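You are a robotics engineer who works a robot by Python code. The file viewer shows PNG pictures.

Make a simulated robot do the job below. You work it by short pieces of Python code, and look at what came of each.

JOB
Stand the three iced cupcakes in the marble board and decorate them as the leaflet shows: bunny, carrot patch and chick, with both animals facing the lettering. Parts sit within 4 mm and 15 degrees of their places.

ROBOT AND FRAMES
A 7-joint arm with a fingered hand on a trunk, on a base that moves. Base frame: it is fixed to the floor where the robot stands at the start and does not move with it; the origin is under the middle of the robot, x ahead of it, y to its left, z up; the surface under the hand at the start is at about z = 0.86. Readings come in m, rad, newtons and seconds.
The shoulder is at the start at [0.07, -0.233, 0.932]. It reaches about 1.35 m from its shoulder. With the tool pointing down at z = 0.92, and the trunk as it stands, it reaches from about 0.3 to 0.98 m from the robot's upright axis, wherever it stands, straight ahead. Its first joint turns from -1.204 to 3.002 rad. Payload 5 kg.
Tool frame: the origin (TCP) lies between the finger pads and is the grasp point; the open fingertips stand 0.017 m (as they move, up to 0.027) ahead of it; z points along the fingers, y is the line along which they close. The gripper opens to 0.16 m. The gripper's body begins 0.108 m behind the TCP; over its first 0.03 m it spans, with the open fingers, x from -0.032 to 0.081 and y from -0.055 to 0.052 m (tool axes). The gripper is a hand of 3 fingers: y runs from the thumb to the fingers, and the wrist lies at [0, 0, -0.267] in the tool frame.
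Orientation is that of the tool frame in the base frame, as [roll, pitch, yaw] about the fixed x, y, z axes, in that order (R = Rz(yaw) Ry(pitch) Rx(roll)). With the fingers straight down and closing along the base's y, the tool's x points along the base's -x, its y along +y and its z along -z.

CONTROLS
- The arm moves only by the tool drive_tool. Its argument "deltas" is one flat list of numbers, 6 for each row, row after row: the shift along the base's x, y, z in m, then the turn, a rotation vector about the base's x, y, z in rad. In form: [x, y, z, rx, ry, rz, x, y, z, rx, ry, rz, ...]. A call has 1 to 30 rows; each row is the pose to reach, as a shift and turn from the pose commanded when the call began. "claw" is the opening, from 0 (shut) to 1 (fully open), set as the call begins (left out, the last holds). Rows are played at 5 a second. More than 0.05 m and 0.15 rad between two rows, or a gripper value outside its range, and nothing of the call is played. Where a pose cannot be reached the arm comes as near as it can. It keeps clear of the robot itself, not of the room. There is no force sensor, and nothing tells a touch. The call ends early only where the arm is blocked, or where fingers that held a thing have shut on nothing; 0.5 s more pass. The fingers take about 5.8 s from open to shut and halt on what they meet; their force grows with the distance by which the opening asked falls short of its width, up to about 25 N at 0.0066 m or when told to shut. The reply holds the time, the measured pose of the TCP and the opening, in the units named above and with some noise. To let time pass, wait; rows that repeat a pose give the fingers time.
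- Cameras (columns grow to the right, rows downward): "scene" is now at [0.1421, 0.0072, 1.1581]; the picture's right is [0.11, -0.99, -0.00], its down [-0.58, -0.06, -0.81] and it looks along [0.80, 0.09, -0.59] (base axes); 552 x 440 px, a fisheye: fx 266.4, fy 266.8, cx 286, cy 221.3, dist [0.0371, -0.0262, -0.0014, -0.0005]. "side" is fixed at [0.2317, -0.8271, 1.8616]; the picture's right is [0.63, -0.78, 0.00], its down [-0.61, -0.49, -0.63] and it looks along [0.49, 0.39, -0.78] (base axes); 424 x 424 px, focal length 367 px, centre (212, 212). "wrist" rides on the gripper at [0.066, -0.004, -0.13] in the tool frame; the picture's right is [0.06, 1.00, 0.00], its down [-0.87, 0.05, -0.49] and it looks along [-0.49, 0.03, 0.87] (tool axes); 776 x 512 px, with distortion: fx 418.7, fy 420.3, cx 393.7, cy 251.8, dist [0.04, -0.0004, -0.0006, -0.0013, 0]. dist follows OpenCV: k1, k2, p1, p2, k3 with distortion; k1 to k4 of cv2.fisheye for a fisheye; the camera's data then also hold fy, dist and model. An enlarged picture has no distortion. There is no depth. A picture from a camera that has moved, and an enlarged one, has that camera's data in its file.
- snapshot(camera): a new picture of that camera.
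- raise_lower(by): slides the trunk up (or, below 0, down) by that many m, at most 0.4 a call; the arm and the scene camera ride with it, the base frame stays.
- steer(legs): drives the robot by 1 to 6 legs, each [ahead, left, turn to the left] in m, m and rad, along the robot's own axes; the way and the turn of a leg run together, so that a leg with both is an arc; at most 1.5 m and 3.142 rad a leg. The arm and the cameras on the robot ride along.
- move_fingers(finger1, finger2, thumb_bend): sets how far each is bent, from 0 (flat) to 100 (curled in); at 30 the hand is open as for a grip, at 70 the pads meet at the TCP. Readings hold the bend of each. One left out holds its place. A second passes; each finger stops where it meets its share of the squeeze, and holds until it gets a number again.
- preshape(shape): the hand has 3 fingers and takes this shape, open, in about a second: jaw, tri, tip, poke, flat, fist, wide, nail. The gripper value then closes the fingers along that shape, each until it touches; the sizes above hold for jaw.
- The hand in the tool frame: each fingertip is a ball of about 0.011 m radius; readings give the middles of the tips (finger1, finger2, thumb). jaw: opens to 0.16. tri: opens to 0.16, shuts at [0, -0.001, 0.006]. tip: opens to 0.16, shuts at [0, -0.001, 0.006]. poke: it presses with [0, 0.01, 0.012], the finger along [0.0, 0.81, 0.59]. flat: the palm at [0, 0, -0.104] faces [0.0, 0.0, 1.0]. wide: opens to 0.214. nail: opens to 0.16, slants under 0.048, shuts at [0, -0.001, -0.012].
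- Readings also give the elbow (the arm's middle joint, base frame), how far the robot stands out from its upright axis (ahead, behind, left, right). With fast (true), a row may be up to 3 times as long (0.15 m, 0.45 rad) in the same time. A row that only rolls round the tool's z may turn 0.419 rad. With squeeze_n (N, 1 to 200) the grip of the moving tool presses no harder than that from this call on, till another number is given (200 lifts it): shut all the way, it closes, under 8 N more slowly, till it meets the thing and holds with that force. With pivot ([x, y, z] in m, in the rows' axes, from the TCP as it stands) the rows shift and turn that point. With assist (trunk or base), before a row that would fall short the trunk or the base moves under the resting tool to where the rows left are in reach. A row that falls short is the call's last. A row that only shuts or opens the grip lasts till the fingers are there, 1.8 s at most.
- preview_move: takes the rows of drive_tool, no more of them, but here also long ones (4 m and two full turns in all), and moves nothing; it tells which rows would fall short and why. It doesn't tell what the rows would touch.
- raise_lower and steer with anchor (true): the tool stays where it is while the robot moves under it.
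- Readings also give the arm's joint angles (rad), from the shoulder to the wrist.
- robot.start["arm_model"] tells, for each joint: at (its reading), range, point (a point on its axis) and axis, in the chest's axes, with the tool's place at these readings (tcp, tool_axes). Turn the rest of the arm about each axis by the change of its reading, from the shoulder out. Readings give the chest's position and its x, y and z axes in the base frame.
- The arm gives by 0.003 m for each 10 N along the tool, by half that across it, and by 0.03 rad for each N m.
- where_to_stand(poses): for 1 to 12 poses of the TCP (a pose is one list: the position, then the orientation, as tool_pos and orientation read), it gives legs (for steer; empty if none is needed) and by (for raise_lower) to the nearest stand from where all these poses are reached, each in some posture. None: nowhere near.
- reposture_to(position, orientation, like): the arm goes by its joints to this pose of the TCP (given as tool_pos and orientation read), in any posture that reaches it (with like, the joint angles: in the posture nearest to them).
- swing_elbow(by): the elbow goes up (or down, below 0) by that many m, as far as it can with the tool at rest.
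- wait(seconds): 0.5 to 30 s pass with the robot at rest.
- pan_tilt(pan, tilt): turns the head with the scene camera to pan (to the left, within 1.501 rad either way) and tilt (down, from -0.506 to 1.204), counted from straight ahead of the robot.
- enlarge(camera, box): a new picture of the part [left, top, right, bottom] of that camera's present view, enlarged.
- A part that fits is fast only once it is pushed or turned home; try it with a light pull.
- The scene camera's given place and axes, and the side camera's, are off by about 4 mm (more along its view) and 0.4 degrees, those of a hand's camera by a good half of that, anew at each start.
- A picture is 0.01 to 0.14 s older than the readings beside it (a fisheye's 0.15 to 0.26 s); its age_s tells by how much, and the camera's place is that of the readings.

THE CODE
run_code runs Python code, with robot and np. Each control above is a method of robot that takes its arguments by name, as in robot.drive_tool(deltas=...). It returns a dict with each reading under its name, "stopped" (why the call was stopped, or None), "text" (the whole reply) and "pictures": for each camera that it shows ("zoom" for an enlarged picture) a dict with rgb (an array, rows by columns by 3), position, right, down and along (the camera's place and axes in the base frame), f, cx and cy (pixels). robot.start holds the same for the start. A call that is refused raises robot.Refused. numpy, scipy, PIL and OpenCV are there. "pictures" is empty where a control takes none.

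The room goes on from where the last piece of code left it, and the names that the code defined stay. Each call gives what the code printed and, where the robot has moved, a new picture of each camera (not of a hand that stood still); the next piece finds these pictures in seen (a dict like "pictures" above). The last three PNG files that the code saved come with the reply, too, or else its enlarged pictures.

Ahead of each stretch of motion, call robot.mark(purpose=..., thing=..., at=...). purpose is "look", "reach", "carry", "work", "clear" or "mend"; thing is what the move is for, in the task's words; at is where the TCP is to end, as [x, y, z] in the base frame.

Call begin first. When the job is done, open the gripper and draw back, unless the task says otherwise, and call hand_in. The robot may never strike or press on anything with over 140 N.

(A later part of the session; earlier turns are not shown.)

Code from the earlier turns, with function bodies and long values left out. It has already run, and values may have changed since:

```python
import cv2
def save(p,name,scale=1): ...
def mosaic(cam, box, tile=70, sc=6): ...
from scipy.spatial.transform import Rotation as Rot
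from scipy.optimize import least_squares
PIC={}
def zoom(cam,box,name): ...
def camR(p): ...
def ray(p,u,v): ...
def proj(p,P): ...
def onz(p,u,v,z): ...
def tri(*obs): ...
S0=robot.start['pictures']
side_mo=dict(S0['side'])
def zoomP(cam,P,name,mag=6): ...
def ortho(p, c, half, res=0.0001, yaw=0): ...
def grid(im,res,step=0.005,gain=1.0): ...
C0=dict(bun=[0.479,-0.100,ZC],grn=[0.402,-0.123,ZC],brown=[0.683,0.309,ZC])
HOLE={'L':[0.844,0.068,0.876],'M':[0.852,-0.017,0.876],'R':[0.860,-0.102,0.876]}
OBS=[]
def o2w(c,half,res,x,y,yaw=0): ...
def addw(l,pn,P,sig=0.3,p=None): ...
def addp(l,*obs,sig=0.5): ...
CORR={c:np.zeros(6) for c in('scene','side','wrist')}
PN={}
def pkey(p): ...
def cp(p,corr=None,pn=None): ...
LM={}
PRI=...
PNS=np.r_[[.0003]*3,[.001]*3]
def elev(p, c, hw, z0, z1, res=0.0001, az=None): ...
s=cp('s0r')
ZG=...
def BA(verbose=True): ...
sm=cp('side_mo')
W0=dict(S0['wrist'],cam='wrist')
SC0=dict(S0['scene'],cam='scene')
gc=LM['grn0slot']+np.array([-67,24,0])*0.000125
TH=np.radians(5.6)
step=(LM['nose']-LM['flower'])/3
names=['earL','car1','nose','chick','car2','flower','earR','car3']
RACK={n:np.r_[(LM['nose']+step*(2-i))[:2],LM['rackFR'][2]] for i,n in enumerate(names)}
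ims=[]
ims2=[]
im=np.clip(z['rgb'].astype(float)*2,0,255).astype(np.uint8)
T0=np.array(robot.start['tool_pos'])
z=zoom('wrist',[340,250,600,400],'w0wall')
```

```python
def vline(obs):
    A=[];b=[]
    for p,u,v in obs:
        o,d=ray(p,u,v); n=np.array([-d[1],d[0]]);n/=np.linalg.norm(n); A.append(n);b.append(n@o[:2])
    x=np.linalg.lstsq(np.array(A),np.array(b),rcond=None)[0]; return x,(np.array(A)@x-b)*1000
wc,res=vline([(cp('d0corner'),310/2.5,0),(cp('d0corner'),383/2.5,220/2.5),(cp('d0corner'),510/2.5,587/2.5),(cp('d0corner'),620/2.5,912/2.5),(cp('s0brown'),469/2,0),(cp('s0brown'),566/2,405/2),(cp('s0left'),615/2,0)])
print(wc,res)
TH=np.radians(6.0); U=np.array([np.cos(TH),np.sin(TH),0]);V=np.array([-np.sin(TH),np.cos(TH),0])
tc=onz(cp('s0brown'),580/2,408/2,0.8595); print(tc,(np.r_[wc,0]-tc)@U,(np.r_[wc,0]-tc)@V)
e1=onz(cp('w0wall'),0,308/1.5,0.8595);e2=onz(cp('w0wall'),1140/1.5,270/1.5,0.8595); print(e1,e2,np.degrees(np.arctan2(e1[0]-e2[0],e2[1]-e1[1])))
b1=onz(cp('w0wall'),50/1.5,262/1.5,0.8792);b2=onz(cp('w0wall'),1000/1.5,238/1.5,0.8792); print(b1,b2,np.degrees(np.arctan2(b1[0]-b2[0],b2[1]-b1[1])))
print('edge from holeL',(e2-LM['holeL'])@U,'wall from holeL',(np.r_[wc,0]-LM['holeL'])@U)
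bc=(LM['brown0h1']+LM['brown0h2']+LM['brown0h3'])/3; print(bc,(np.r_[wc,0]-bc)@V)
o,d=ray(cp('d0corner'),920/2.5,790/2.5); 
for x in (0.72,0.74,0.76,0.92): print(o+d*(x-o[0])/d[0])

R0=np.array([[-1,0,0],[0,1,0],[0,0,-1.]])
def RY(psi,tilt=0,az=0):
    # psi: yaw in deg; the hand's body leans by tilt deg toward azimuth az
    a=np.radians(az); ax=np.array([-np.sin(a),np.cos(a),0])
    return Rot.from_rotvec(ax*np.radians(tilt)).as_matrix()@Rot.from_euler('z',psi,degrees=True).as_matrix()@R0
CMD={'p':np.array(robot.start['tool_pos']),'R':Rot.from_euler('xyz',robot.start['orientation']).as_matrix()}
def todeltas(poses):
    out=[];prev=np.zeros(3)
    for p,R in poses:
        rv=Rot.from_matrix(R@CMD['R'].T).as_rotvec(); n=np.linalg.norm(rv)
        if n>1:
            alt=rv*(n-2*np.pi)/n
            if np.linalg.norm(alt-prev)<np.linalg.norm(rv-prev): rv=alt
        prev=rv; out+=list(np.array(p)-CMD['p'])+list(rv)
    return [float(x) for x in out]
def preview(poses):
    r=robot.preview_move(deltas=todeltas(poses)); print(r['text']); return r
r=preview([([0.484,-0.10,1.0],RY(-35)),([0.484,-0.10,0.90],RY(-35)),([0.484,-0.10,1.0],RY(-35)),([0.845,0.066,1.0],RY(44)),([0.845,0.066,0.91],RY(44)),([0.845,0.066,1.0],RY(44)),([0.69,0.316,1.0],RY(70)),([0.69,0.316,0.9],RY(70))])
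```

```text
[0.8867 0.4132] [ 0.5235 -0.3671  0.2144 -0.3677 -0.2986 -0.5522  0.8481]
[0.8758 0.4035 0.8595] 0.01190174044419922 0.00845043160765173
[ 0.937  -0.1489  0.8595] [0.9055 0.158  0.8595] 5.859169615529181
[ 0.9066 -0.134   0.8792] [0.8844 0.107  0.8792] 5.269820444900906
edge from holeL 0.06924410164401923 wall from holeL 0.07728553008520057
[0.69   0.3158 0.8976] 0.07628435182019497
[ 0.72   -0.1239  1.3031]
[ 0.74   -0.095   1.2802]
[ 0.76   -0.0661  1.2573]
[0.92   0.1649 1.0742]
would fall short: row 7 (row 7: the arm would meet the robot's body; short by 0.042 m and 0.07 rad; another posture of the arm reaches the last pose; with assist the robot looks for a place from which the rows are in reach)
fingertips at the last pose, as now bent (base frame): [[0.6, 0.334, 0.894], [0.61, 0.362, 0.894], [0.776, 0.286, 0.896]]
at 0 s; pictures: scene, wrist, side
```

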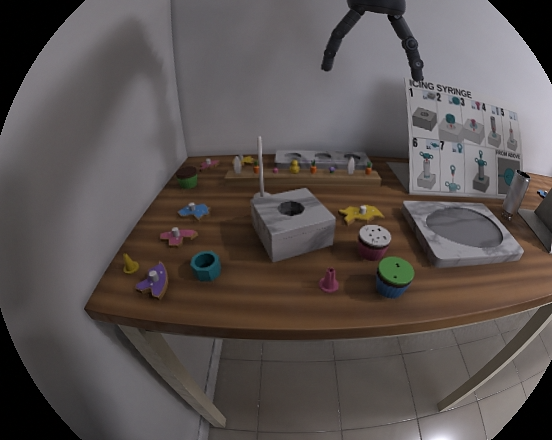

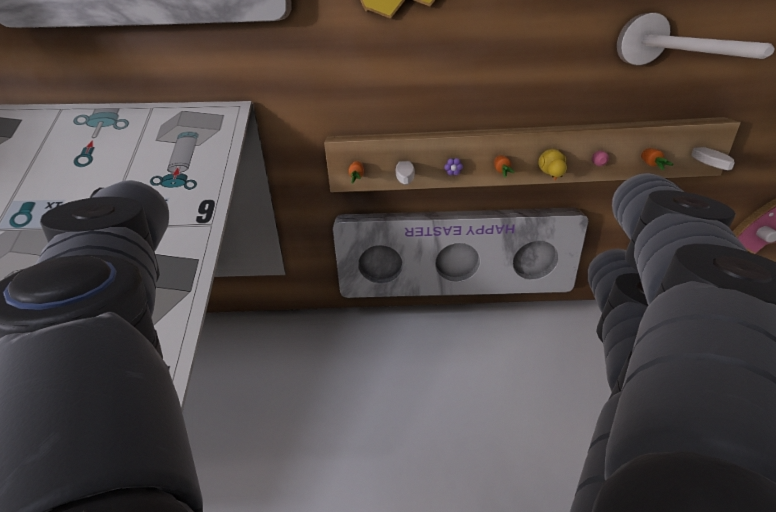

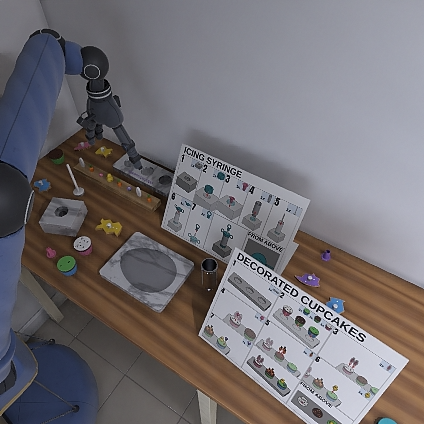

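```python
def pose6(p,R): return [float(x) for x in list(p)+list(Rot.from_matrix(R).as_euler('xyz'))]
keys=[([0.484,-0.10,0.9],RY(-35)),([0.406,-0.12,0.9],RY(-60)),([0.406,-0.12,1.0],RY(-60)),([0.69,0.316,0.9],RY(70)),([0.69,0.316,1.0],RY(70)),([0.718,0.19,0.9],RY(-84)),([0.718,0.19,0.98],RY(96)),([0.856,0.078,0.93],RY(95)),([0.856,0.078,1.0],RY(-85)),([0.861,-0.11,0.91],RY(5))]
r=robot.where_to_stand(poses=[pose6(*k) for k in keys]); print(r['text'])
for ps in ([([0.75,0.1,1.0],RY(40)),([0.69,0.316,0.98],RY(70)),([0.69,0.316,0.9],RY(70))],
           [([0.75,0.1,1.0],RY(40)),([0.69,0.316,0.98],RY(70,8,240)),([0.69,0.316,0.9],RY(70,8,240))],
           [([0.75,0.1,1.0],RY(40)),([0.718,0.19,0.98],RY(96)),([0.718,0.19,0.9],RY(96)),([0.8,0.1,1],RY(0)),([0.856,0.078,1.0],RY(-85)),([0.856,0.078,0.93],RY(-85))],
           [([0.75,0.1,1.0],RY(-40)),([0.718,0.19,0.98],RY(-84)),([0.718,0.19,0.9],RY(-84)),([0.8,0.1,1],RY(0)),([0.856,0.078,1.0],RY(95)),([0.856,0.078,0.93],RY(95))],
           [([0.406,-0.12,1.0],RY(-60)),([0.406,-0.12,0.9],RY(-60))],
           [([0.73,0.05,1.0],RY(90)),([0.73,0.05,1.0],RY(186)),([0.73,0.05,0.9],RY(186))]):
    preview(ps); print()
```

```text
legs: []
by: 0.0
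would fall short: row 2 (row 2: the arm would meet the robot's body; short by 0.029 m and 0.07 rad; another posture of the arm reaches the last pose; with assist the robot looks for a place from which the rows are in reach)
fingertips at the last pose, as now bent (base frame): [[0.6, 0.334, 0.894], [0.61, 0.362, 0.894], [0.776, 0.286, 0.896]]

every row is in reach
fingertips at the last pose, as now bent (base frame): [[0.6, 0.335, 0.89], [0.61, 0.363, 0.894], [0.776, 0.286, 0.899]]

every row is in reach
fingertips at the last pose, as now bent (base frame): [[0.944, 0.102, 0.924], [0.946, 0.072, 0.924], [0.764, 0.071, 0.926]]

every row is in reach
fingertips at the last pose, as now bent (base frame): [[0.767, 0.057, 0.924], [0.764, 0.087, 0.924], [0.947, 0.088, 0.926]]

every row is in reach
fingertips at the last pose, as now bent (base frame): [[0.476, -0.061, 0.894], [0.491, -0.087, 0.894], [0.326, -0.165, 0.896]]

every row is in reach
fingertips at the last pose, as now bent (base frame): [[0.754, -0.036, 0.894], [0.724, -0.04, 0.894], [0.72, 0.143, 0.896]]
at 0 s; pictures: scene, wrist, side
```

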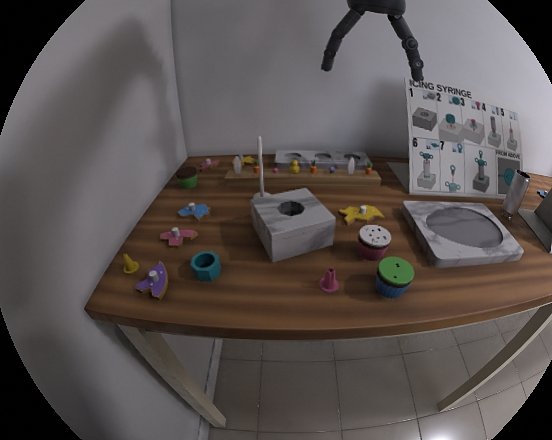

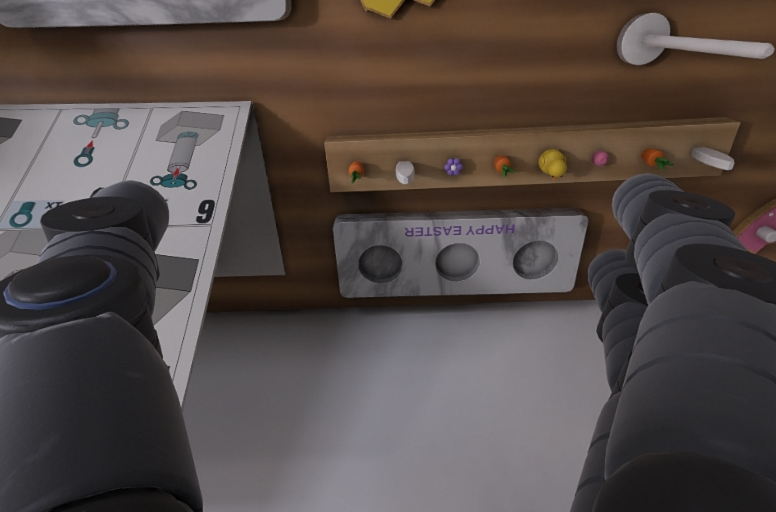

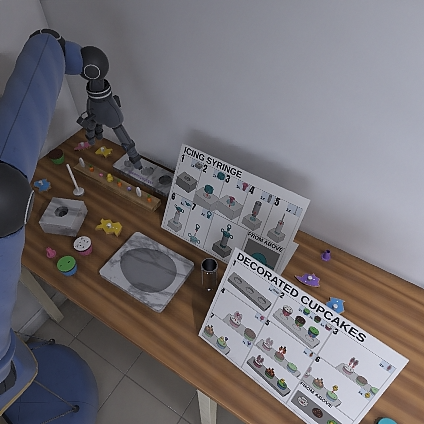

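```python
AM=robot.start['arm_model']; q0=np.array(AM['at']); JP=np.array(AM['point']);JA=np.array(AM['axis']);JA/=np.linalg.norm(JA,axis=1)[:,None]; JR=np.array(AM['range'])
def FK(q,chest=None):
    chest=np.array(robot.start['chest position']) if chest is None else np.array(chest)
    Rc=np.array(robot.start['chest axes']).T
    R=np.eye(3);t=np.zeros(3);pts=[];axs=[]
    for i in range(7):
        pts.append(R@JP[i]+t); axs.append(R@JA[i])
        Ri=Rot.from_rotvec(JA[i]*(q[i]-q0[i])).as_matrix()
        t=t+R@(JP[i]-Ri@JP[i]);R=R@Ri
    tcp=R@np.array(AM['tcp'])+t
    return Rc@tcp+chest,Rc@R@np.array(AM['tool_axes']).T,np.array(pts)@Rc.T+chest
print(FK(np.array(robot.start['joint angles'])))
def IK5(p,R,q5,qi,chest=None):
    def f(x):
        q=np.r_[x[:4],q5,x[4:]];t,Rt,_=FK(q,chest)
        return np.r_[t-p,0.3*Rot.from_matrix(Rt@R.T).as_rotvec()]
    s=least_squares(f,np.r_[qi[:4],qi[5:]]); return np.r_[s.x[:4],q5,s.x[4:]],s.cost
WC=np.r_[wc,0]
for nm,p,R in [('start',T0,RY(0)),('brown',np.array([0.69,0.316,0.9]),RY(70,10,250)),('brown up',np.array([0.69,0.29,0.98]),RY(70,10,250)),('holeL',np.array([0.856,0.07,0.93]),RY(5)),('holeR',np.array([0.861,-0.11,0.91]),RY(5)),('grn',np.array([0.406,-0.12,0.9]),RY(-60))]:
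    print(nm); qi=q0.copy()
    for q5 in (-1.46,-1.2,-0.9,-0.6,-0.3,0,0.3):
        qi,c=IK5(p,R,q5,qi); pts=FK(qi)[2]
        ok=np.all((qi>JR[:,0])&(qi<JR[:,1]))
        print(' ',np.round(qi,2),ok,c<1e-8,'elbow',np.round(pts[3],2),'j5',np.round(pts[4],3),'left wall %.3f back wall %.3f'%((WC-pts[4])@V,(WC-pts[4])@U))
```

```text
(array([ 0.6821, -0.0979,  1.147 ]), array([[-1.    , -0.0001,  0.0021],
       [-0.0001,  1.    , -0.0007],
       [-0.0021, -0.0007, -1.    ]]), array([[ 0.0697, -0.1455,  0.9314],
       [ 0.0697, -0.2334,  0.9314],
       [ 0.1308, -0.2696,  1.0842],
       [ 0.2996, -0.327 ,  1.4366],
       [ 0.616 , -0.0423,  1.4523],
       [ 0.6816, -0.0977,  1.4137],
       [ 0.6817, -0.0977,  1.3587]]))
start
  [ 2.75  0.22 -2.33  1.49 -1.46  1.14  0.86] True True elbow [ 0.3  -0.33  1.43] j5 [ 0.621 -0.046  1.45 ] left wall 0.428 back wall 0.312
  [ 2.84  0.16 -2.49  1.54 -1.2   1.24  1.  ] True True elbow [ 0.26 -0.3   1.46] j5 [ 0.612 -0.053  1.441] left wall 0.435 back wall 0.322
  [ 2.91  0.11 -2.62  1.58 -0.9   1.3   1.18] False True elbow [ 0.23 -0.27  1.47] j5 [ 0.602 -0.067  1.436] left wall 0.448 back wall 0.333
  [ 2.95  0.06 -2.73  1.62 -0.6   1.34  1.38] False True elbow [ 0.21 -0.25  1.48] j5 [ 0.596 -0.084  1.433] left wall 0.464 back wall 0.341
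  [ 2.99  0.02 -2.83  1.63 -0.3   1.36  1.58] False True elbow [ 0.19 -0.23  1.48] j5 [ 0.594 -0.102  1.431] left wall 0.482 back wall 0.345
  [ 3.   -0.03 -2.93  1.64  0.    1.36  1.78] False True elbow [ 0.18 -0.21  1.48] j5 [ 0.596 -0.121  1.431] left wall 0.500 back wall 0.345
  [ 3.01 -0.08 -3.03  1.63  0.3   1.36  1.98] False True elbow [ 0.18 -0.19  1.48] j5 [ 0.602 -0.138  1.431] left wall 0.518 back wall 0.341
brown
  [ 2.07 -0.07 -1.55  1.39 -1.46  0.44  0.31] True True elbow [ 0.56 -0.16  1.2 ] j5 [0.629 0.26  1.244] left wall 0.125 back wall 0.272
  [ 2.23 -0.07 -1.77  1.45 -1.2   0.62  0.41] True True elbow [ 0.52 -0.16  1.26] j5 [0.615 0.257 1.234] left wall 0.127 back wall 0.286
  [ 2.38 -0.1  -1.98  1.5  -0.9   0.75  0.56] True True elbow [ 0.47 -0.14  1.32] j5 [0.607 0.248 1.224] left wall 0.135 back wall 0.295
  [ 2.49 -0.15 -2.16  1.53 -0.6   0.83  0.72] True True elbow [ 0.42 -0.12  1.36] j5 [0.606 0.237 1.217] left wall 0.145 back wall 0.298
  [ 2.59 -0.21 -2.32  1.55 -0.3   0.87  0.89] True True elbow [ 0.38 -0.09  1.38] j5 [0.609 0.226 1.212] left wall 0.157 back wall 0.296
  [ 2.67 -0.29 -2.47  1.56  0.    0.89  1.06] True True elbow [ 0.34 -0.05  1.39] j5 [0.616 0.216 1.21 ] left wall 0.168 back wall 0.290
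  [ 2.73 -0.38 -2.61  1.55  0.3   0.87  1.24] False True elbow [ 0.3  -0.01  1.39] j5 [0.625 0.208 1.21 ] left wall 0.177 back wall 0.281
brown up
  [ 2.2  -0.04 -1.6   1.36 -1.46  0.59  0.26] True True elbow [ 0.52 -0.17  1.26] j5 [0.617 0.239 1.317] left wall 0.145 back wall 0.286
  [ 2.35 -0.05 -1.82  1.41 -1.2   0.76  0.36] True True elbow [ 0.47 -0.17  1.32] j5 [0.605 0.235 1.306] left wall 0.148 back wall 0.299
  [ 2.48 -0.07 -2.01  1.46 -0.9   0.88  0.52] True True elbow [ 0.42 -0.16  1.36] j5 [0.599 0.225 1.295] left wall 0.157 back wall 0.306
  [ 2.58 -0.11 -2.18  1.5  -0.6   0.95  0.69] True True elbow [ 0.38 -0.14  1.39] j5 [0.599 0.213 1.288] left wall 0.169 back wall 0.307
  [ 2.67 -0.17 -2.32  1.52 -0.3   0.99  0.87] True True elbow [ 0.34 -0.11  1.41] j5 [0.603 0.2   1.283] left wall 0.183 back wall 0.304
  [ 2.73 -0.23 -2.46  1.53  0.    1.    1.05] True True elbow [ 0.31 -0.08  1.42] j5 [0.611 0.188 1.281] left wall 0.195 back wall 0.298
  [ 2.78 -0.31 -2.6   1.52  0.3   0.99  1.23] False True elbow [ 0.29 -0.05  1.42] j5 [0.621 0.178 1.281] left wall 0.206 back wall 0.289
holeL
  [ 2.24  0.03 -2.07  1.15 -1.46  0.8   0.91] True True elbow [ 0.52 -0.22  1.27] j5 [0.799 0.107 1.262] left wall 0.296 back wall 0.119
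  [ 2.35 -0.02 -2.28  1.23 -1.2   0.96  1.05] True True elbow [ 0.49 -0.19  1.31] j5 [0.786 0.102 1.251] left wall 0.299 back wall 0.133
  [ 2.43 -0.06 -2.45  1.29 -0.9   1.06  1.24] True True elbow [ 0.46 -0.17  1.34] j5 [0.776 0.09  1.242] left wall 0.310 back wall 0.144
  [ 2.49 -0.11 -2.59  1.34 -0.6   1.12  1.44] False True elbow [ 0.43 -0.15  1.36] j5 [0.771 0.073 1.238] left wall 0.326 back wall 0.150
  [ 2.54 -0.16 -2.71  1.36 -0.3   1.15  1.65] False True elbow [ 0.41 -0.13  1.37] j5 [0.771 0.056 1.235] left wall 0.343 back wall 0.152
  [ 2.56 -0.21 -2.84  1.37  0.    1.16  1.85] False True elbow [ 0.4  -0.11  1.37] j5 [0.776 0.039 1.234] left wall 0.361 back wall 0.150
  [ 2.57 -0.27 -2.96  1.36  0.3   1.15  2.06] False True elbow [ 0.39 -0.08  1.37] j5 [0.784 0.024 1.235] left wall 0.377 back wall 0.143
holeR
  [ 2.25  0.3  -2.1   1.34 -1.46  0.69  0.81] True True elbow [ 0.51 -0.37  1.26] j5 [ 0.814 -0.073  1.249] left wall 0.476 back wall 0.123
  [ 2.37  0.23 -2.34  1.39 -1.2   0.85  0.93] True True elbow [ 0.47 -0.33  1.31] j5 [ 0.801 -0.073  1.239] left wall 0.474 back wall 0.136
  [ 2.47  0.15 -2.55  1.45 -0.9   0.97  1.09] True True elbow [ 0.44 -0.3   1.35] j5 [ 0.789 -0.08   1.23 ] left wall 0.481 back wall 0.148
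  [ 2.53  0.07 -2.72  1.48 -0.6   1.03  1.27] False True elbow [ 0.42 -0.26  1.37] j5 [ 0.782 -0.093  1.225] left wall 0.492 back wall 0.157
  [ 2.57 -0.   -2.87  1.51 -0.3   1.07  1.45] False True elbow [ 0.4  -0.22  1.39] j5 [ 0.779 -0.107  1.222] left wall 0.507 back wall 0.162
  [ 2.59 -0.08 -3.01  1.51  0.    1.08  1.64] False True elbow [ 0.39 -0.18  1.39] j5 [ 0.779 -0.123  1.221] left wall 0.522 back wall 0.163
  [ 2.6  -0.16 -3.15  1.51  0.3   1.07  1.82] False True elbow [ 0.39 -0.14  1.39] j5 [ 0.783 -0.137  1.222] left wall 0.537 back wall 0.160
grn
  [ 2.29  0.69 -1.43  2.47 -1.46  0.81  2.92] True True elbow [ 0.41 -0.56  1.24] j5 [ 0.341 -0.141  1.232] left wall 0.494 back wall 0.601
  [ 2.55  0.68 -1.75  2.47 -1.2   0.81  2.93] True True elbow [ 0.33 -0.56  1.31] j5 [ 0.341 -0.141  1.231] left wall 0.494 back wall 0.601
  [ 2.83  0.6  -2.1   2.48 -0.9   0.82  2.93] True True elbow [ 0.24 -0.52  1.38] j5 [ 0.341 -0.141  1.231] left wall 0.494 back wall 0.601
  [ 3.04  0.45 -2.39  2.48 -0.6   0.82  2.93] False True elbow [ 0.15 -0.46  1.44] j5 [ 0.341 -0.141  1.231] left wall 0.494 back wall 0.601
  [ 3.19  0.26 -2.62  2.48 -0.3   0.82  2.94] False True elbow [ 0.07 -0.36  1.48] j5 [ 0.341 -0.142  1.231] left wall 0.495 back wall 0.601
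  [ 3.29  0.05 -2.82  2.48  0.    0.82  2.94] False True elbow [ 0.02 -0.25  1.49] j5 [ 0.341 -0.142  1.231] left wall 0.495 back wall 0.601
  [ 3.34 -0.18 -3.    2.48  0.3   0.82  2.95] False True elbow [-0.   -0.13  1.48] j5 [ 0.341 -0.142  1.231] left wall 0.495 back wall 0.601
at 0 s; pictures: none, as the robot has not moved
```

```python
from scipy.spatial.transform import Slerp
mo_cam=dict(S0['side'],cam='side'); mo_cam.update(f=S0['side']['f']*6,cx=(212-190)*6,cy=(212-240)*6)
print('cupcake leaflet top-left',onz(cp(mo_cam),277,45,1.122),'foot',onz(cp(mo_cam),50,570,0.862),'barrel top',onz(cp(mo_cam),117,150,0.96))
LOG=[]; CUR={'psi':0.,'lean':np.zeros(2)}
def RP(psi,lean):
    # lean: vector in deg, the way the hand's body leans
    l=np.radians(lean); return Rot.from_rotvec([-l[1],l[0],0]).as_matrix()@Rot.from_euler('z',psi,degrees=True).as_matrix()@R0
def path(wps,vmax=0.04,wmax=0.13,acc=0.012,blend=0.03,vend=None):
    # wps: (pos,psi,lean); rounded corners, eased speed
    S=[np.r_[CMD['p'],CUR['psi'],CUR['lean']]]
    for w in wps:
        S.append(np.r_[w[0],S[-1][3] if len(w)<2 or w[1] is None else w[1],S[-1][4:] if len(w)<3 else w[2]])
    S=np.array(S,float)
    def dist(a,b): return max(np.linalg.norm(b[:3]-a[:3]),np.radians(np.linalg.norm(b[3:]-a[3:]))*vmax/wmax)
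    P=[S[0]]
    for i in range(1,len(S)-1):
        d0=dist(S[i-1],S[i]);d1=dist(S[i],S[i+1]); bl=blend[i-1] if not np.isscalar(blend) else blend
        a=S[i]+(S[i-1]-S[i])*min(0.5,bl/max(d0,1e-9)); b=S[i]+(S[i+1]-S[i])*min(0.5,bl/max(d1,1e-9))
        for t in np.linspace(0,1,12): P.append((1-t)**2*a+2*t*(1-t)*S[i]+t*t*b)
    P.append(S[-1]);P=np.array(P)
    s=np.r_[0,np.cumsum([dist(P[i],P[i+1])+1e-12 for i in range(len(P)-1)])];L=s[-1]
    n=1
    while True:
        k=np.arange(n); v=np.minimum(vmax,np.minimum(acc*(k+0.8),acc*(n-k-0.4)))
        if v.sum()>=L: break
        n+=1
    ss=np.cumsum(v)/v.sum()*L
    return np.array([np.interp(ss,s,P[:,j]) for j in range(6)]).T
def show(r):
    Rm=Rot.from_euler('xyz',r['orientation']).as_matrix()
    print('t',r['t'],'stopped',r['stopped'],'pos',r['tool_pos'],'err mm',np.round((np.array(r['tool_pos'])-CMD['p'])*1000,1),'rot deg',np.round(np.degrees(Rot.from_matrix(Rm@CMD['R'].T).as_rotvec()),2),'w',r['grip_width'])
    print('  tips',r['fingertips'],'bend',r['bend'],'q',r['joint angles'],'elbow',r['elbow'],'chest',r['chest position'])
def play(rows,hold=0,**kw):
    global LAST
    rows=list(rows)+[rows[-1]]*hold
    assert len(rows)<=30,len(rows)
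    poses=[(x[:3],RP(x[3],x[4:])) for x in rows]
    r=robot.drive_tool(deltas=todeltas(poses),**kw)
    CMD['p'],CMD['R']=np.array(poses[-1][0]),poses[-1][1];CUR['psi']=rows[-1][3];CUR['lean']=np.array(rows[-1][4:])
    LAST=r;LOG.append((dict(CMD),{k:v for k,v in r.items() if k!='pictures'}));show(r)
    extra=[k for k in r if k not in robot.start]
    if r['stopped'] or extra: print(r['text'])
    return r
def here(): return np.r_[CMD['p'],CUR['psi'],CUR['lean']]
def pv(rows):
    r=robot.preview_move(deltas=todeltas([(x[:3],RP(x[3],x[4:])) for x in rows])); t=r['text'].split('\n')[0]; print(len(rows),'rows:',t); return t.startswith('every')
def dirv(az): return np.array([np.cos(np.radians(az)),np.sin(np.radians(az)),0])
BUN0=LM['bun0nose']-0.009*dirv(107); print(BUN0)
tgt=BUN0-0.0015*dirv(50); tgt[2]=0.965
rows=path([(tgt+[0,0,0.05],-40),(tgt,-40)])
if pv(rows):
    robot.mark(purpose='reach',thing='bunny cupcake',at=[float(tgt[0]),float(tgt[1]),0.9])
    play(rows,claw=0.068/0.16)
```

```text
cupcake leaflet top-left [ 0.6475 -0.5692  1.122 ] foot [ 0.4969 -0.5661  0.862 ] barrel top [ 0.6441 -0.4882  0.96  ]
[ 0.4843 -0.1002  0.8976]
11 rows: every row is in reach
t 3.2 stopped None pos [0.4817, -0.101, 0.9671] err mm [-1.6  0.4  2.1] rot deg [-0.11  0.1  -0.03] w 0.0677
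  tips [[0.015, 0.0441, 0.0062], [-0.0152, 0.0437, 0.0059], [0.0003, -0.0466, 0.0054]] bend [53.0, 53.0, 53.0] q [2.669, 0.576, -1.915, 2.239, -1.216, 0.881, 2.36] elbow [0.3047, -0.5075, 1.362] chest [0.003, -0.003, 0.9317]
t: 3.2
tool_pos: [0.4817, -0.101, 0.9671]
orientation: [-3.139, 0.0, 2.443]
grip_width: 0.0677
shape: jaw
bend: [53.0, 53.0, 53.0]
fingertips: [[0.015, 0.0441, 0.0062], [-0.0152, 0.0437, 0.0059], [0.0003, -0.0466, 0.0054]]
joint angles: [2.669, 0.576, -1.915, 2.239, -1.216, 0.881, 2.36]
elbow: [0.3047, -0.5075, 1.362]
joints allow a turn about the tool's z of: [0.524, -5.411]
trunk travel left (down, up): [-0.322, 0.618]
robot x, y, heading: [0.0011, 0.0002, 0.001]
stands out: [0.558, 0.28, 0.28, 0.604]
chest position: [0.003, -0.003, 0.9317]
chest axes: [[1.0, 0.0, -0.0028], [0.0, 1.0, 0.0033], [0.0028, -0.0033, 1.0]]
head pan, tilt: [0.113, 0.623]
at 3 s; pictures: scene, wrist, side
```

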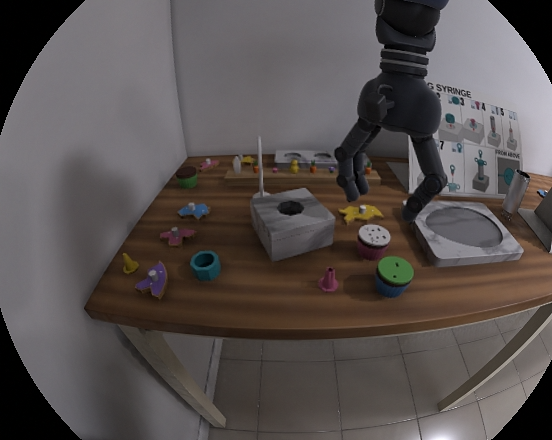

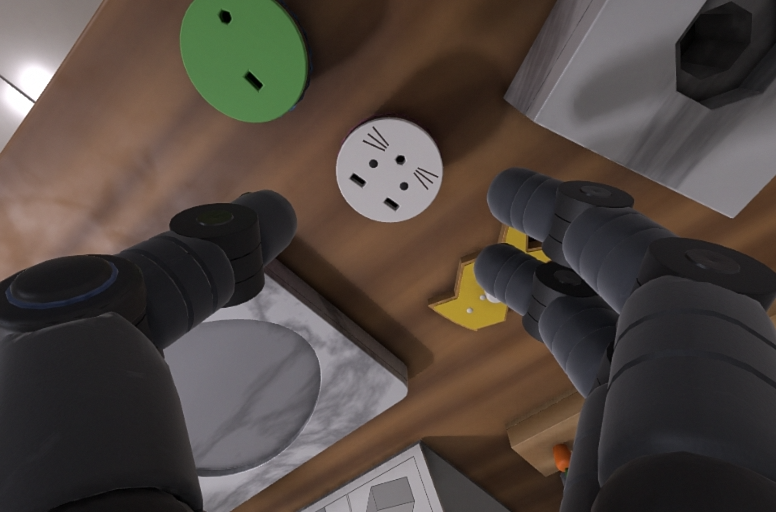

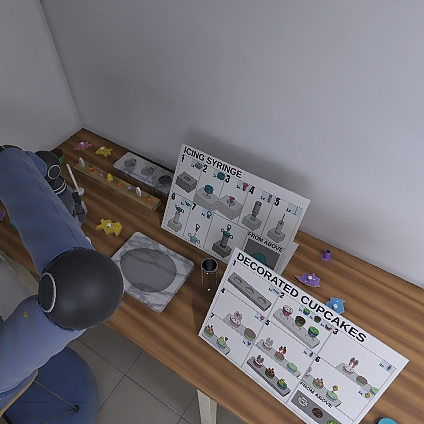

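```python
def play(rows,hold=0,**kw):
    global LAST
    rows=list(rows)+[rows[-1]]*hold
    assert len(rows)<=30,len(rows)
    poses=[(x[:3],RP(x[3],x[4:])) for x in rows]
    r=robot.drive_tool(deltas=todeltas(poses),**kw)
    CMD['p'],CMD['R']=np.array(poses[-1][0]),poses[-1][1];CUR['psi']=rows[-1][3];CUR['lean']=np.array(rows[-1][4:])
    LAST=r;LOG.append((dict(CMD),{k:v for k,v in r.items() if k!='pictures'}));show(r)
    for k in r:
        if k not in robot.start: print('  !!',k,r[k])
    return r
def toolpose(r=None):
    r=r or LAST; return np.array(r['tool_pos']),Rot.from_euler('xyz',r['orientation']).as_matrix()
GRN0=gc.copy()
zoomP('wrist',BUN0,'w1bun',3.5); zoomP('wrist',GRN0,'w1grn',3)
save(np.hstack([grid(ortho(cp('w1bun'),BUN0,0.035,0.0001),0.0001,gain=1.4),grid(ortho(cp('w1grn'),GRN0,0.035,0.0001),0.0001,gain=1.4)]),'a.png')
T,Rt=toolpose()
zoomP('scene',T+[0,0,0.09],'s1hand',2.6)
save(grid(elev(cp('s1hand'),T,0.12,T[2]-0.04,T[2]+0.2,0.0002,az=np.radians(-40)),0.0002,0.01,gain=2),'b.png')
print(PIC['s1hand']['position'],PIC['s1hand']['along'])
p=PIC['w1bun']; print(Rt.T@(p['position']-T), Rt.T@camR(p))
T_,R_=toolpose(robot.start); p=PIC['w0a']; print(R_.T@(p['position']-T_), R_.T@camR(p))
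```

```text
[0.1414 0.0062 1.1576] [ 0.8049  0.0938 -0.586 ]
[ 0.0665 -0.0024 -0.1288] [[ 0.063  -0.8681 -0.4923]
 [ 0.998   0.0544  0.032 ]
 [-0.001  -0.4934  0.8698]]
[ 0.0636 -0.0033 -0.1302] [[ 0.0623 -0.8693 -0.4903]
 [ 0.9981  0.0541  0.0308]
 [-0.0003 -0.4913  0.871 ]]
at 3 s; pictures: a.png, b.png
```

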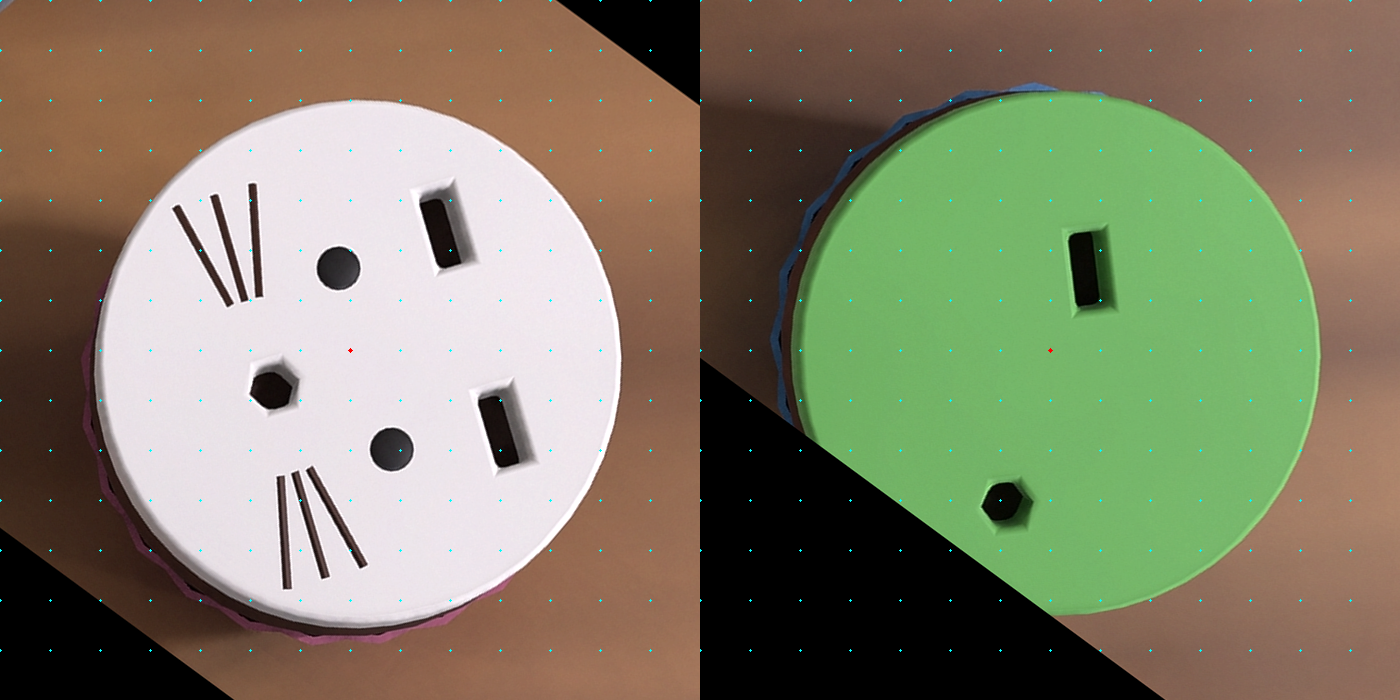

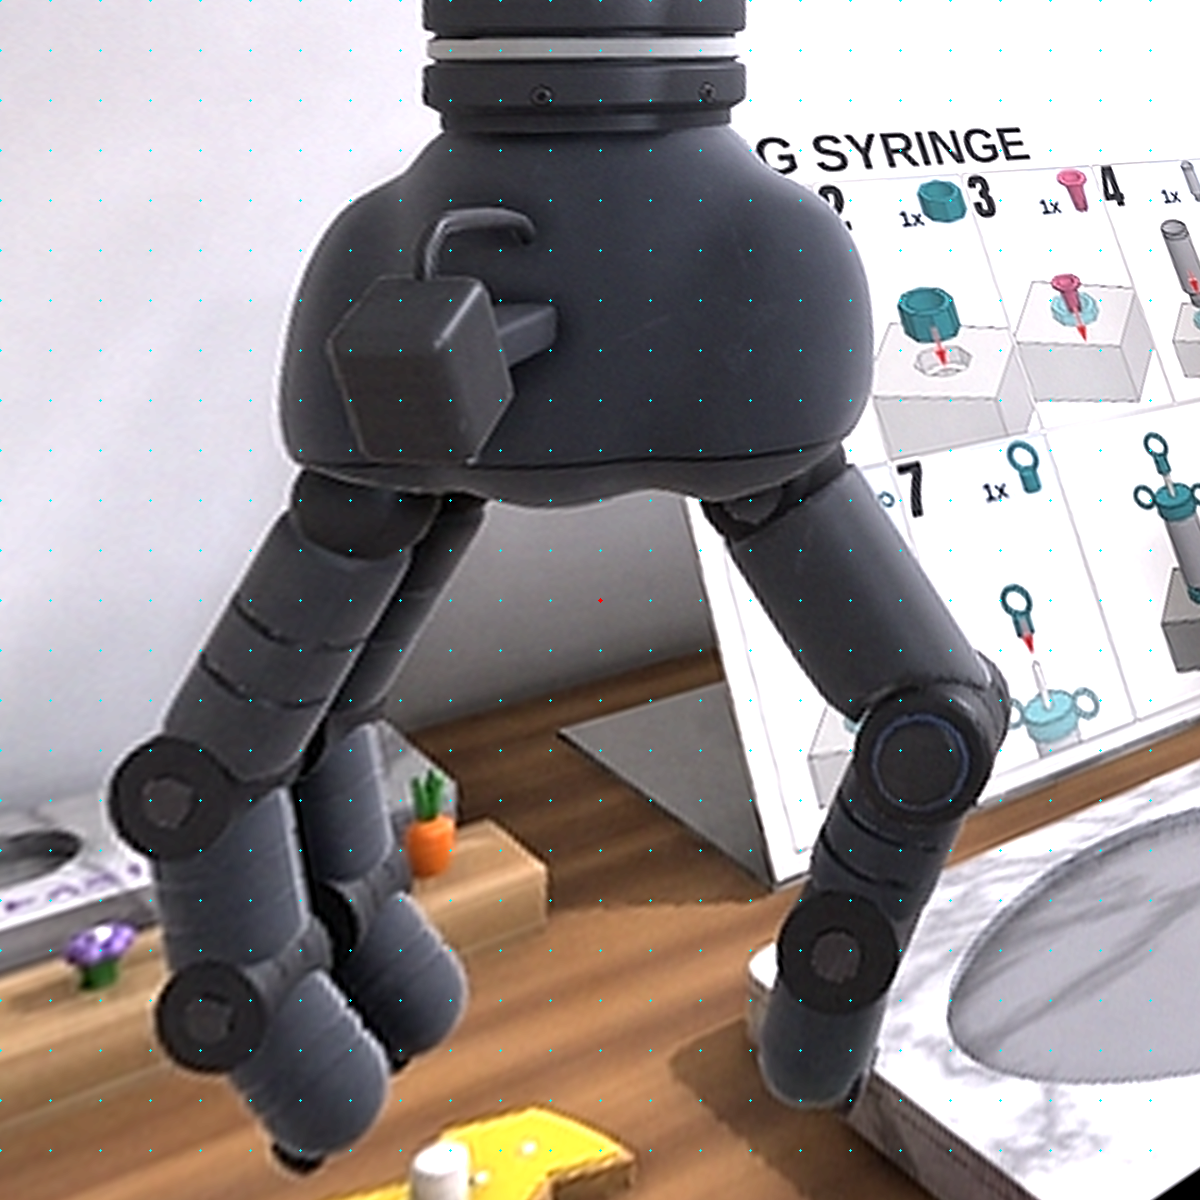

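```python
for l,xy in (('eye1',(338.5,268.5)),('eye2',(391.5,449.5)),('nose',(274.5,387))): addw('bun0'+l,'w1bun',o2w(BUN0,0.035,0.0001,*xy),0.15,cp('w1bun'))
for l,xy in (('slot',(390,270)),('fl',(309,504))): addw('grn0'+l,'w1grn',o2w(GRN0,0.035,0.0001,*xy),0.15,cp('w1grn'))
CAMT=np.array([0.066,-0.004,-0.13]); 
Ms=[toolpose(robot.start)[1].T@camR(PIC['w0a']),toolpose()[1].T@camR(PIC['w1bun'])]
CAMR=Rot.from_matrix(Ms).mean().as_matrix()
def toolfromcam(p):
    if isinstance(p,str): p=PIC[p]
    R=camR(p)@CAMR.T; return p['position']-R@CAMT,R
print(toolfromcam('w0a')[0],robot.start['tool_pos'],toolfromcam('w1bun')[0],LAST['tool_pos'],CMD['p'])
Tc,Rc=toolfromcam('w1bun'); ps=cp('s1hand')
def e2w(c,hw,z1,res,az,x,y):
    rt=np.array([np.sin(az),-np.cos(az)]); return np.r_[np.array(c[:2])+(-hw+x*res)*rt,z1-y*res]
def ontoolx(p,P,T,R,x):
    o=R.T@(p['position']-T); d=R.T@(P-p['position']); return o+d*(x-o[0])/d[0]
for nm,xy,x in (('thPIP',(918,760),0.016),('thDIP',(836,955),0.013),('f1PIP',(168,798),0.028),('f1DIP',(210,1015),0.027),('f1tip',(332,1100),0.015),('f2tip',(413,1000),-0.015),('thtip',(817,1050),0)):
    print(nm,ontoolx(ps,e2w(T,0.12,T[2]+0.2,0.0002,np.radians(-40),*xy),Tc,Rc,x))
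BA(['bun','grn','hole'])
sw=dict(seen['wrist'],cam='wrist')
print('block corner',tri((cp(sw),533,121),(cp('s0r'),714/2,908/2)), tri((cp(sw),504,98),(cp('s0r'),697/2,1065/2)),tri((cp(sw),732,217),(cp('s0r'),537/2,729/2)))
```

```text
[ 0.6886 -0.1007  1.1445] [0.6864, -0.1013, 1.1443] [ 0.4826 -0.0995  0.966 ] [0.4817, -0.101, 0.9671] [ 0.4833 -0.1014  0.965 ]
thPIP [ 0.016  -0.069  -0.0561]
thDIP [ 0.013  -0.0526 -0.0174]
f1PIP [ 0.028   0.0653 -0.0547]
f1DIP [ 0.027   0.0584 -0.0144]
f1tip [0.015  0.0431 0.0089]
f2tip [-0.015   0.0434  0.0073]
thtip [ 0.     -0.0452  0.0088]
scene [ 0.7 -0.2 -0.4] [0.23 0.07 0.03] sd [1.6 1.8 1.9] [0.11 0.14 0.1 ]
side [ 2.1  1.6 -2.2] [0.13 0.03 0.25] sd [2.4 2.4 3.7] [0.11 0.11 0.12]
wrist [ 1.3 -1.  -1.7] [ 0.1   0.01 -0.08] sd [1.2 1.3 1.9] [0.15 0.13 0.12]
cost 19.469778884108607 n 53 pose noise rms [0.0278 0.0407 0.0664 0.15   0.0305 0.1984]
bun0eye1 [ 0.4922 -0.0984  0.8971] sd [1.2 1.  2.1] res [0.1 0.1 0. ]
bun0eye2 [ 0.474  -0.1038  0.8971] sd [1.2 1.1 2.1] res [0.1 0.  0. ]
bun0nose [ 0.4803 -0.092   0.8971] sd [1.2 1.  2.1] res [0.  0.1 0. ]
grn0fl [ 0.3899 -0.1155  0.8971] sd [1.2 1.1 2.1] res [0.1 0.1 0. ]
grn0slot [ 0.4135 -0.1237  0.8971] sd [1.2 1.1 2.1] res [0.1 0.1 0. ]
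holeL [0.8445 0.0667 0.8788] sd [1.6 1.3 2.2] res [0.1 0.1 0. ]
holeM [ 0.8524 -0.018   0.8788] sd [1.6 1.3 2.2] res [0.1 0.  0.1]
holeR [ 0.8603 -0.1027  0.8788] sd [1.6 1.3 2.2] res [0.1 0.2 0.1]
block corner (array([ 0.4959, -0.0339,  0.9139]), [0.1, 0.1]) (array([ 0.4961, -0.0344,  0.8577]), [0.5, 0.5]) (array([0.59  , 0.0192, 0.915 ]), [0.1, 0.1])
at 3 s; pictures: none, as the robot has not moved
```

```python
PNS=np.r_[[.0007]*3,[.001]*3]
BUN0=LM['bun0nose']-0.0088*dirv(106.5); print(BUN0)
OFF=np.array([-0.001,0.001,0.0012])
tgt=BUN0-0.0015*dirv(45); tgt[2]=0.896; tgt-=OFF
robot.mark(purpose='reach',thing='bunny cupcake',at=[float(x) for x in tgt])
play(path([(tgt+[0,0,0.035],-45),(tgt,-45)],vmax=0.025,acc=0.008))
zoomP('wrist',BUN0,'w2bun',2.5); print(toolfromcam('w2bun')[0]-CMD['p'])
save(grid(ortho(cp('w2bun'),BUN0,0.035,0.0001),0.0001,gain=1.4),'a.png')
```

```text
[ 0.4828 -0.1004  0.8971]
t 4.9 stopped None pos [0.4833, -0.1007, 0.8962] err mm [0.6 1.8 1.4] rot deg [-0.15  0.31  0.1 ] w 0.0678
  tips [[0.015, 0.0441, 0.0062], [-0.0152, 0.0437, 0.0059], [0.0003, -0.0466, 0.0054]] bend [53.0, 53.0, 53.0] q [2.573, 0.586, -1.923, 2.327, -1.157, 0.752, 2.536] elbow [0.3442, -0.5149, 1.3332] chest [0.0033, -0.003, 0.9321]
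  !! joints allow a turn about the tool's z of [0.349, -5.585]
[0.0003 0.0026 0.0009]
at 5 s; pictures: scene, wrist, side, a.png
```

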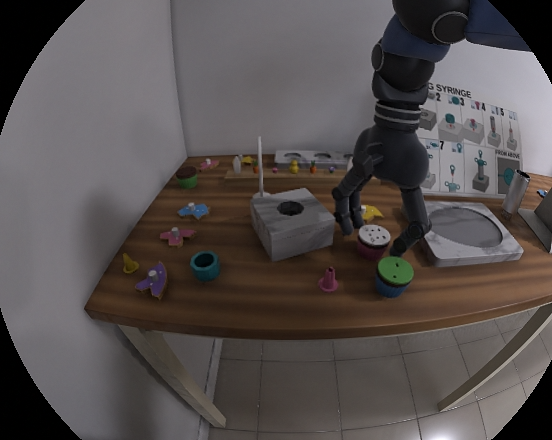

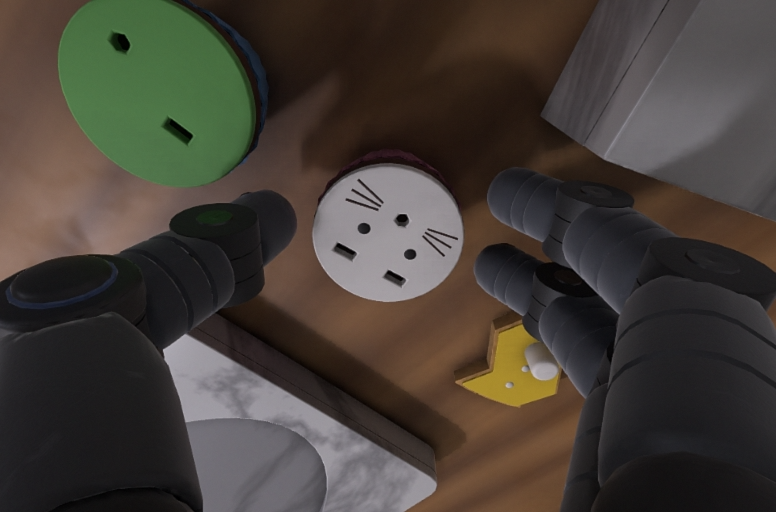

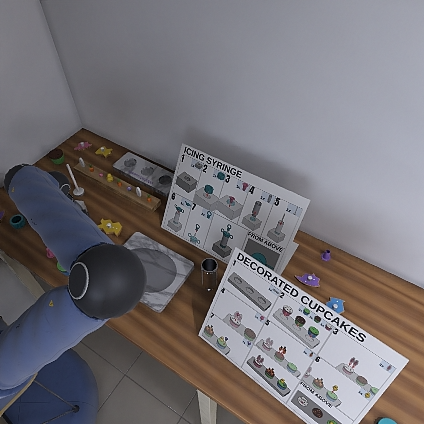

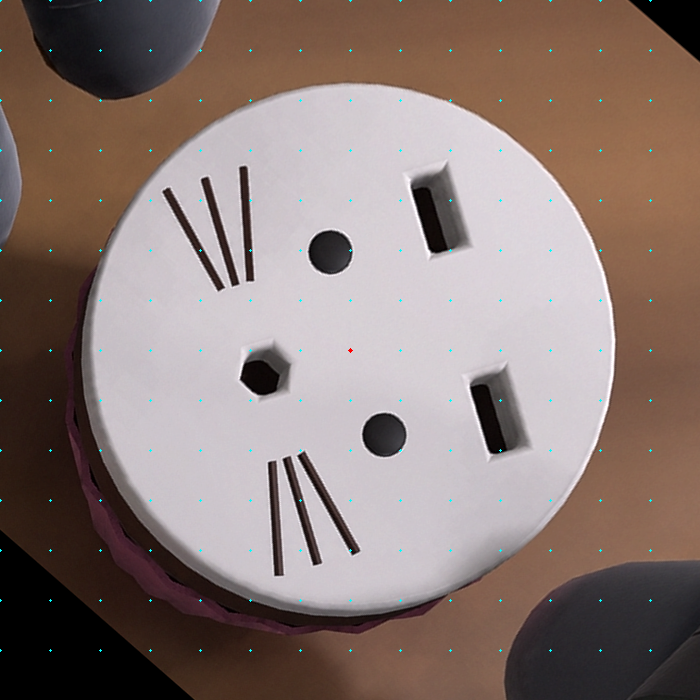

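```python
for l,xy in (('eye1',(330.5,252)),('eye2',(384,435)),('nose',(266,372))): addw('bun0'+l,'w2bun',o2w(BUN0,0.035,0.0001,*xy),0.15,cp('w2bun'))
zoom('wrist',[200,140,600,400],'w2fing')
r=play([here()],claw=0.0,squeeze_n=10)
zoomP('wrist',BUN0,'w3bun',2.5); print(toolfromcam('w3bun')[0]-CMD['p'], PIC['w3bun']['position']-PIC['w2bun']['position'],PIC['w3bun']['along']-PIC['w2bun']['along'])
save(grid(ortho(cp('w3bun'),BUN0,0.035,0.0001),0.0001,gain=1.4),'a.png')
save(zoomP('scene',BUN0,'s3',4),'b.png',1.5)
```

```text
t 6.4 stopped None pos [0.4819, -0.0997, 0.8971] err mm [-0.8  2.8  2.3] rot deg [-0.15  0.31  0.1 ] w 0.0449
  tips [[0.0153, 0.0334, 0.0064], [-0.0145, 0.0329, 0.0062], [-0.0005, -0.0341, 0.0049]] bend [59.0, 59.0, 59.0] q [2.571, 0.586, -1.923, 2.328, -1.155, 0.752, 2.536] elbow [0.3419, -0.513, 1.3359] chest [0.0032, -0.003, 0.932]
  !! joints allow a turn about the tool's z of [0.349, -5.585]
[-0.0007  0.002  -0.001 ] [-0.0011 -0.0008 -0.0019] [ 0.0007  0.0008 -0.0001]
at 6 s; pictures: scene, wrist, side, a.png, b.png
```

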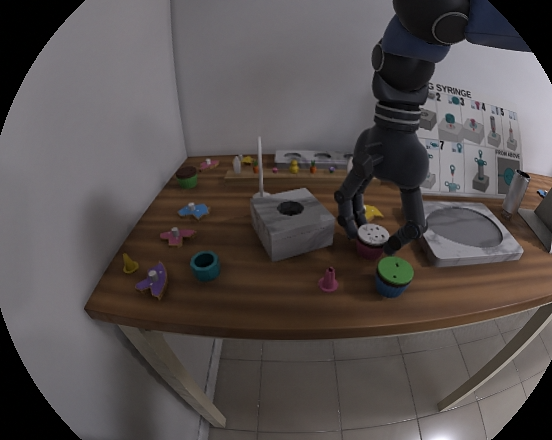

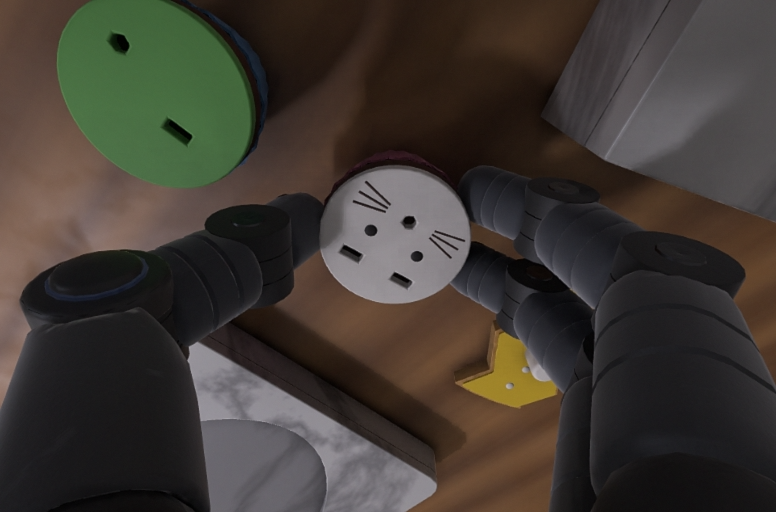

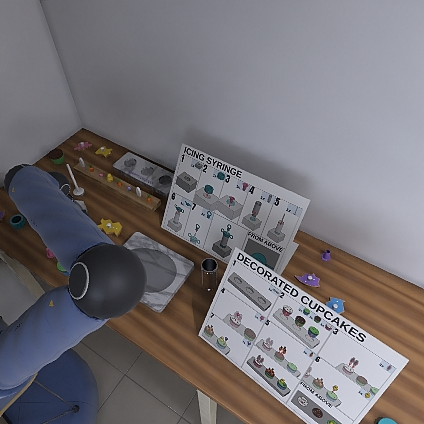

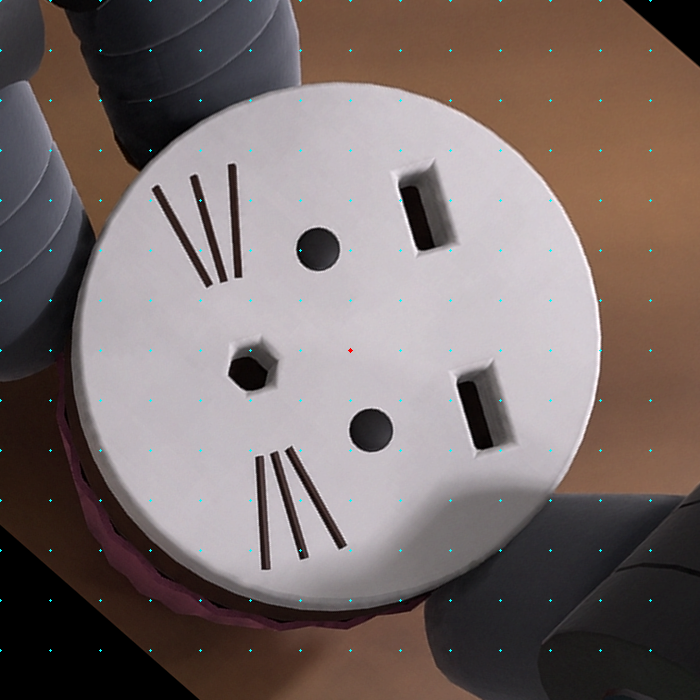

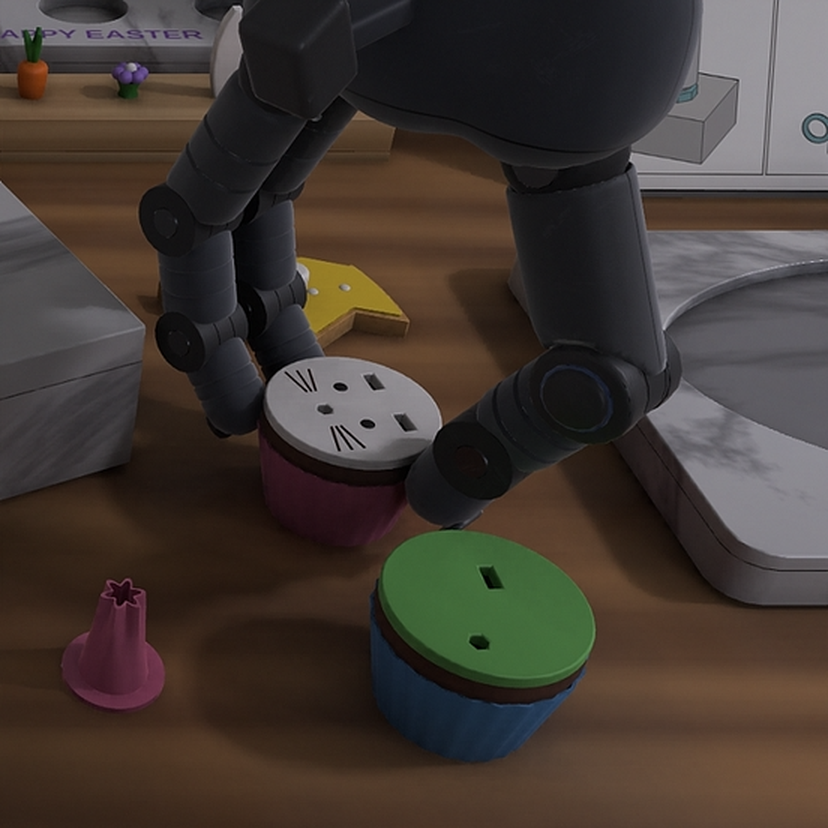

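```python
PNS=np.r_[[.0008]*3,[.0012]*3]
Tc,Rc=toolfromcam('w3bun'); cc=o2w(BUN0,0.035,0.0001,338,344); inh=Rc.T@(cc-Tc); print('in hand',inh)
psi=-45+78.9
tgt=LM['holeL']+[0,0,0.028]-RP(psi,[0,0])@inh - np.array([0.0015,0.001,0])
print(tgt); p0=CMD['p'].copy()
rows=path([(p0+[0,0,0.10],-45),(tgt+[-0.02,0,0.085],psi),(tgt+[0,0,0.028],psi)],blend=0.045)
if pv(rows):
    robot.mark(purpose='carry',thing='bunny cupcake',at=[float(x) for x in tgt])
    play(rows)
    zoom('wrist',[200,90,600,350],'w4'); save(PIC['w4'],'a.png',1.6)
    save(zoomP('side',CMD['p']+[0,0,0.07],'d4',3.5),'b.png',2.2); save(zoomP('scene',CMD['p']-[0,0,0.02],'s4',6),'c.png',1.6)
```

```text
in hand [-0.0001  0.0019 -0.0032]
[0.844  0.0641 0.9036]
17 rows: every row is in reach
t 10.2 stopped None pos [0.8428, 0.0675, 0.9333] err mm [-1.2  3.4  1.7] rot deg [ 0.12 -0.13  0.11] w 0.0449
  tips [[0.0153, 0.0334, 0.0064], [-0.0145, 0.0329, 0.0062], [-0.0005, -0.0341, 0.0049]] bend [59.0, 59.0, 59.0] q [2.398, 0.002, -2.293, 1.309, -1.121, 0.967, 0.628] elbow [0.4694, -0.2046, 1.3304] chest [0.0046, -0.0024, 0.9305]
  !! joints allow a turn about the tool's z of [2.443, -3.84]
at 10 s; pictures: scene, wrist, side, a.png, b.png, c.png
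```

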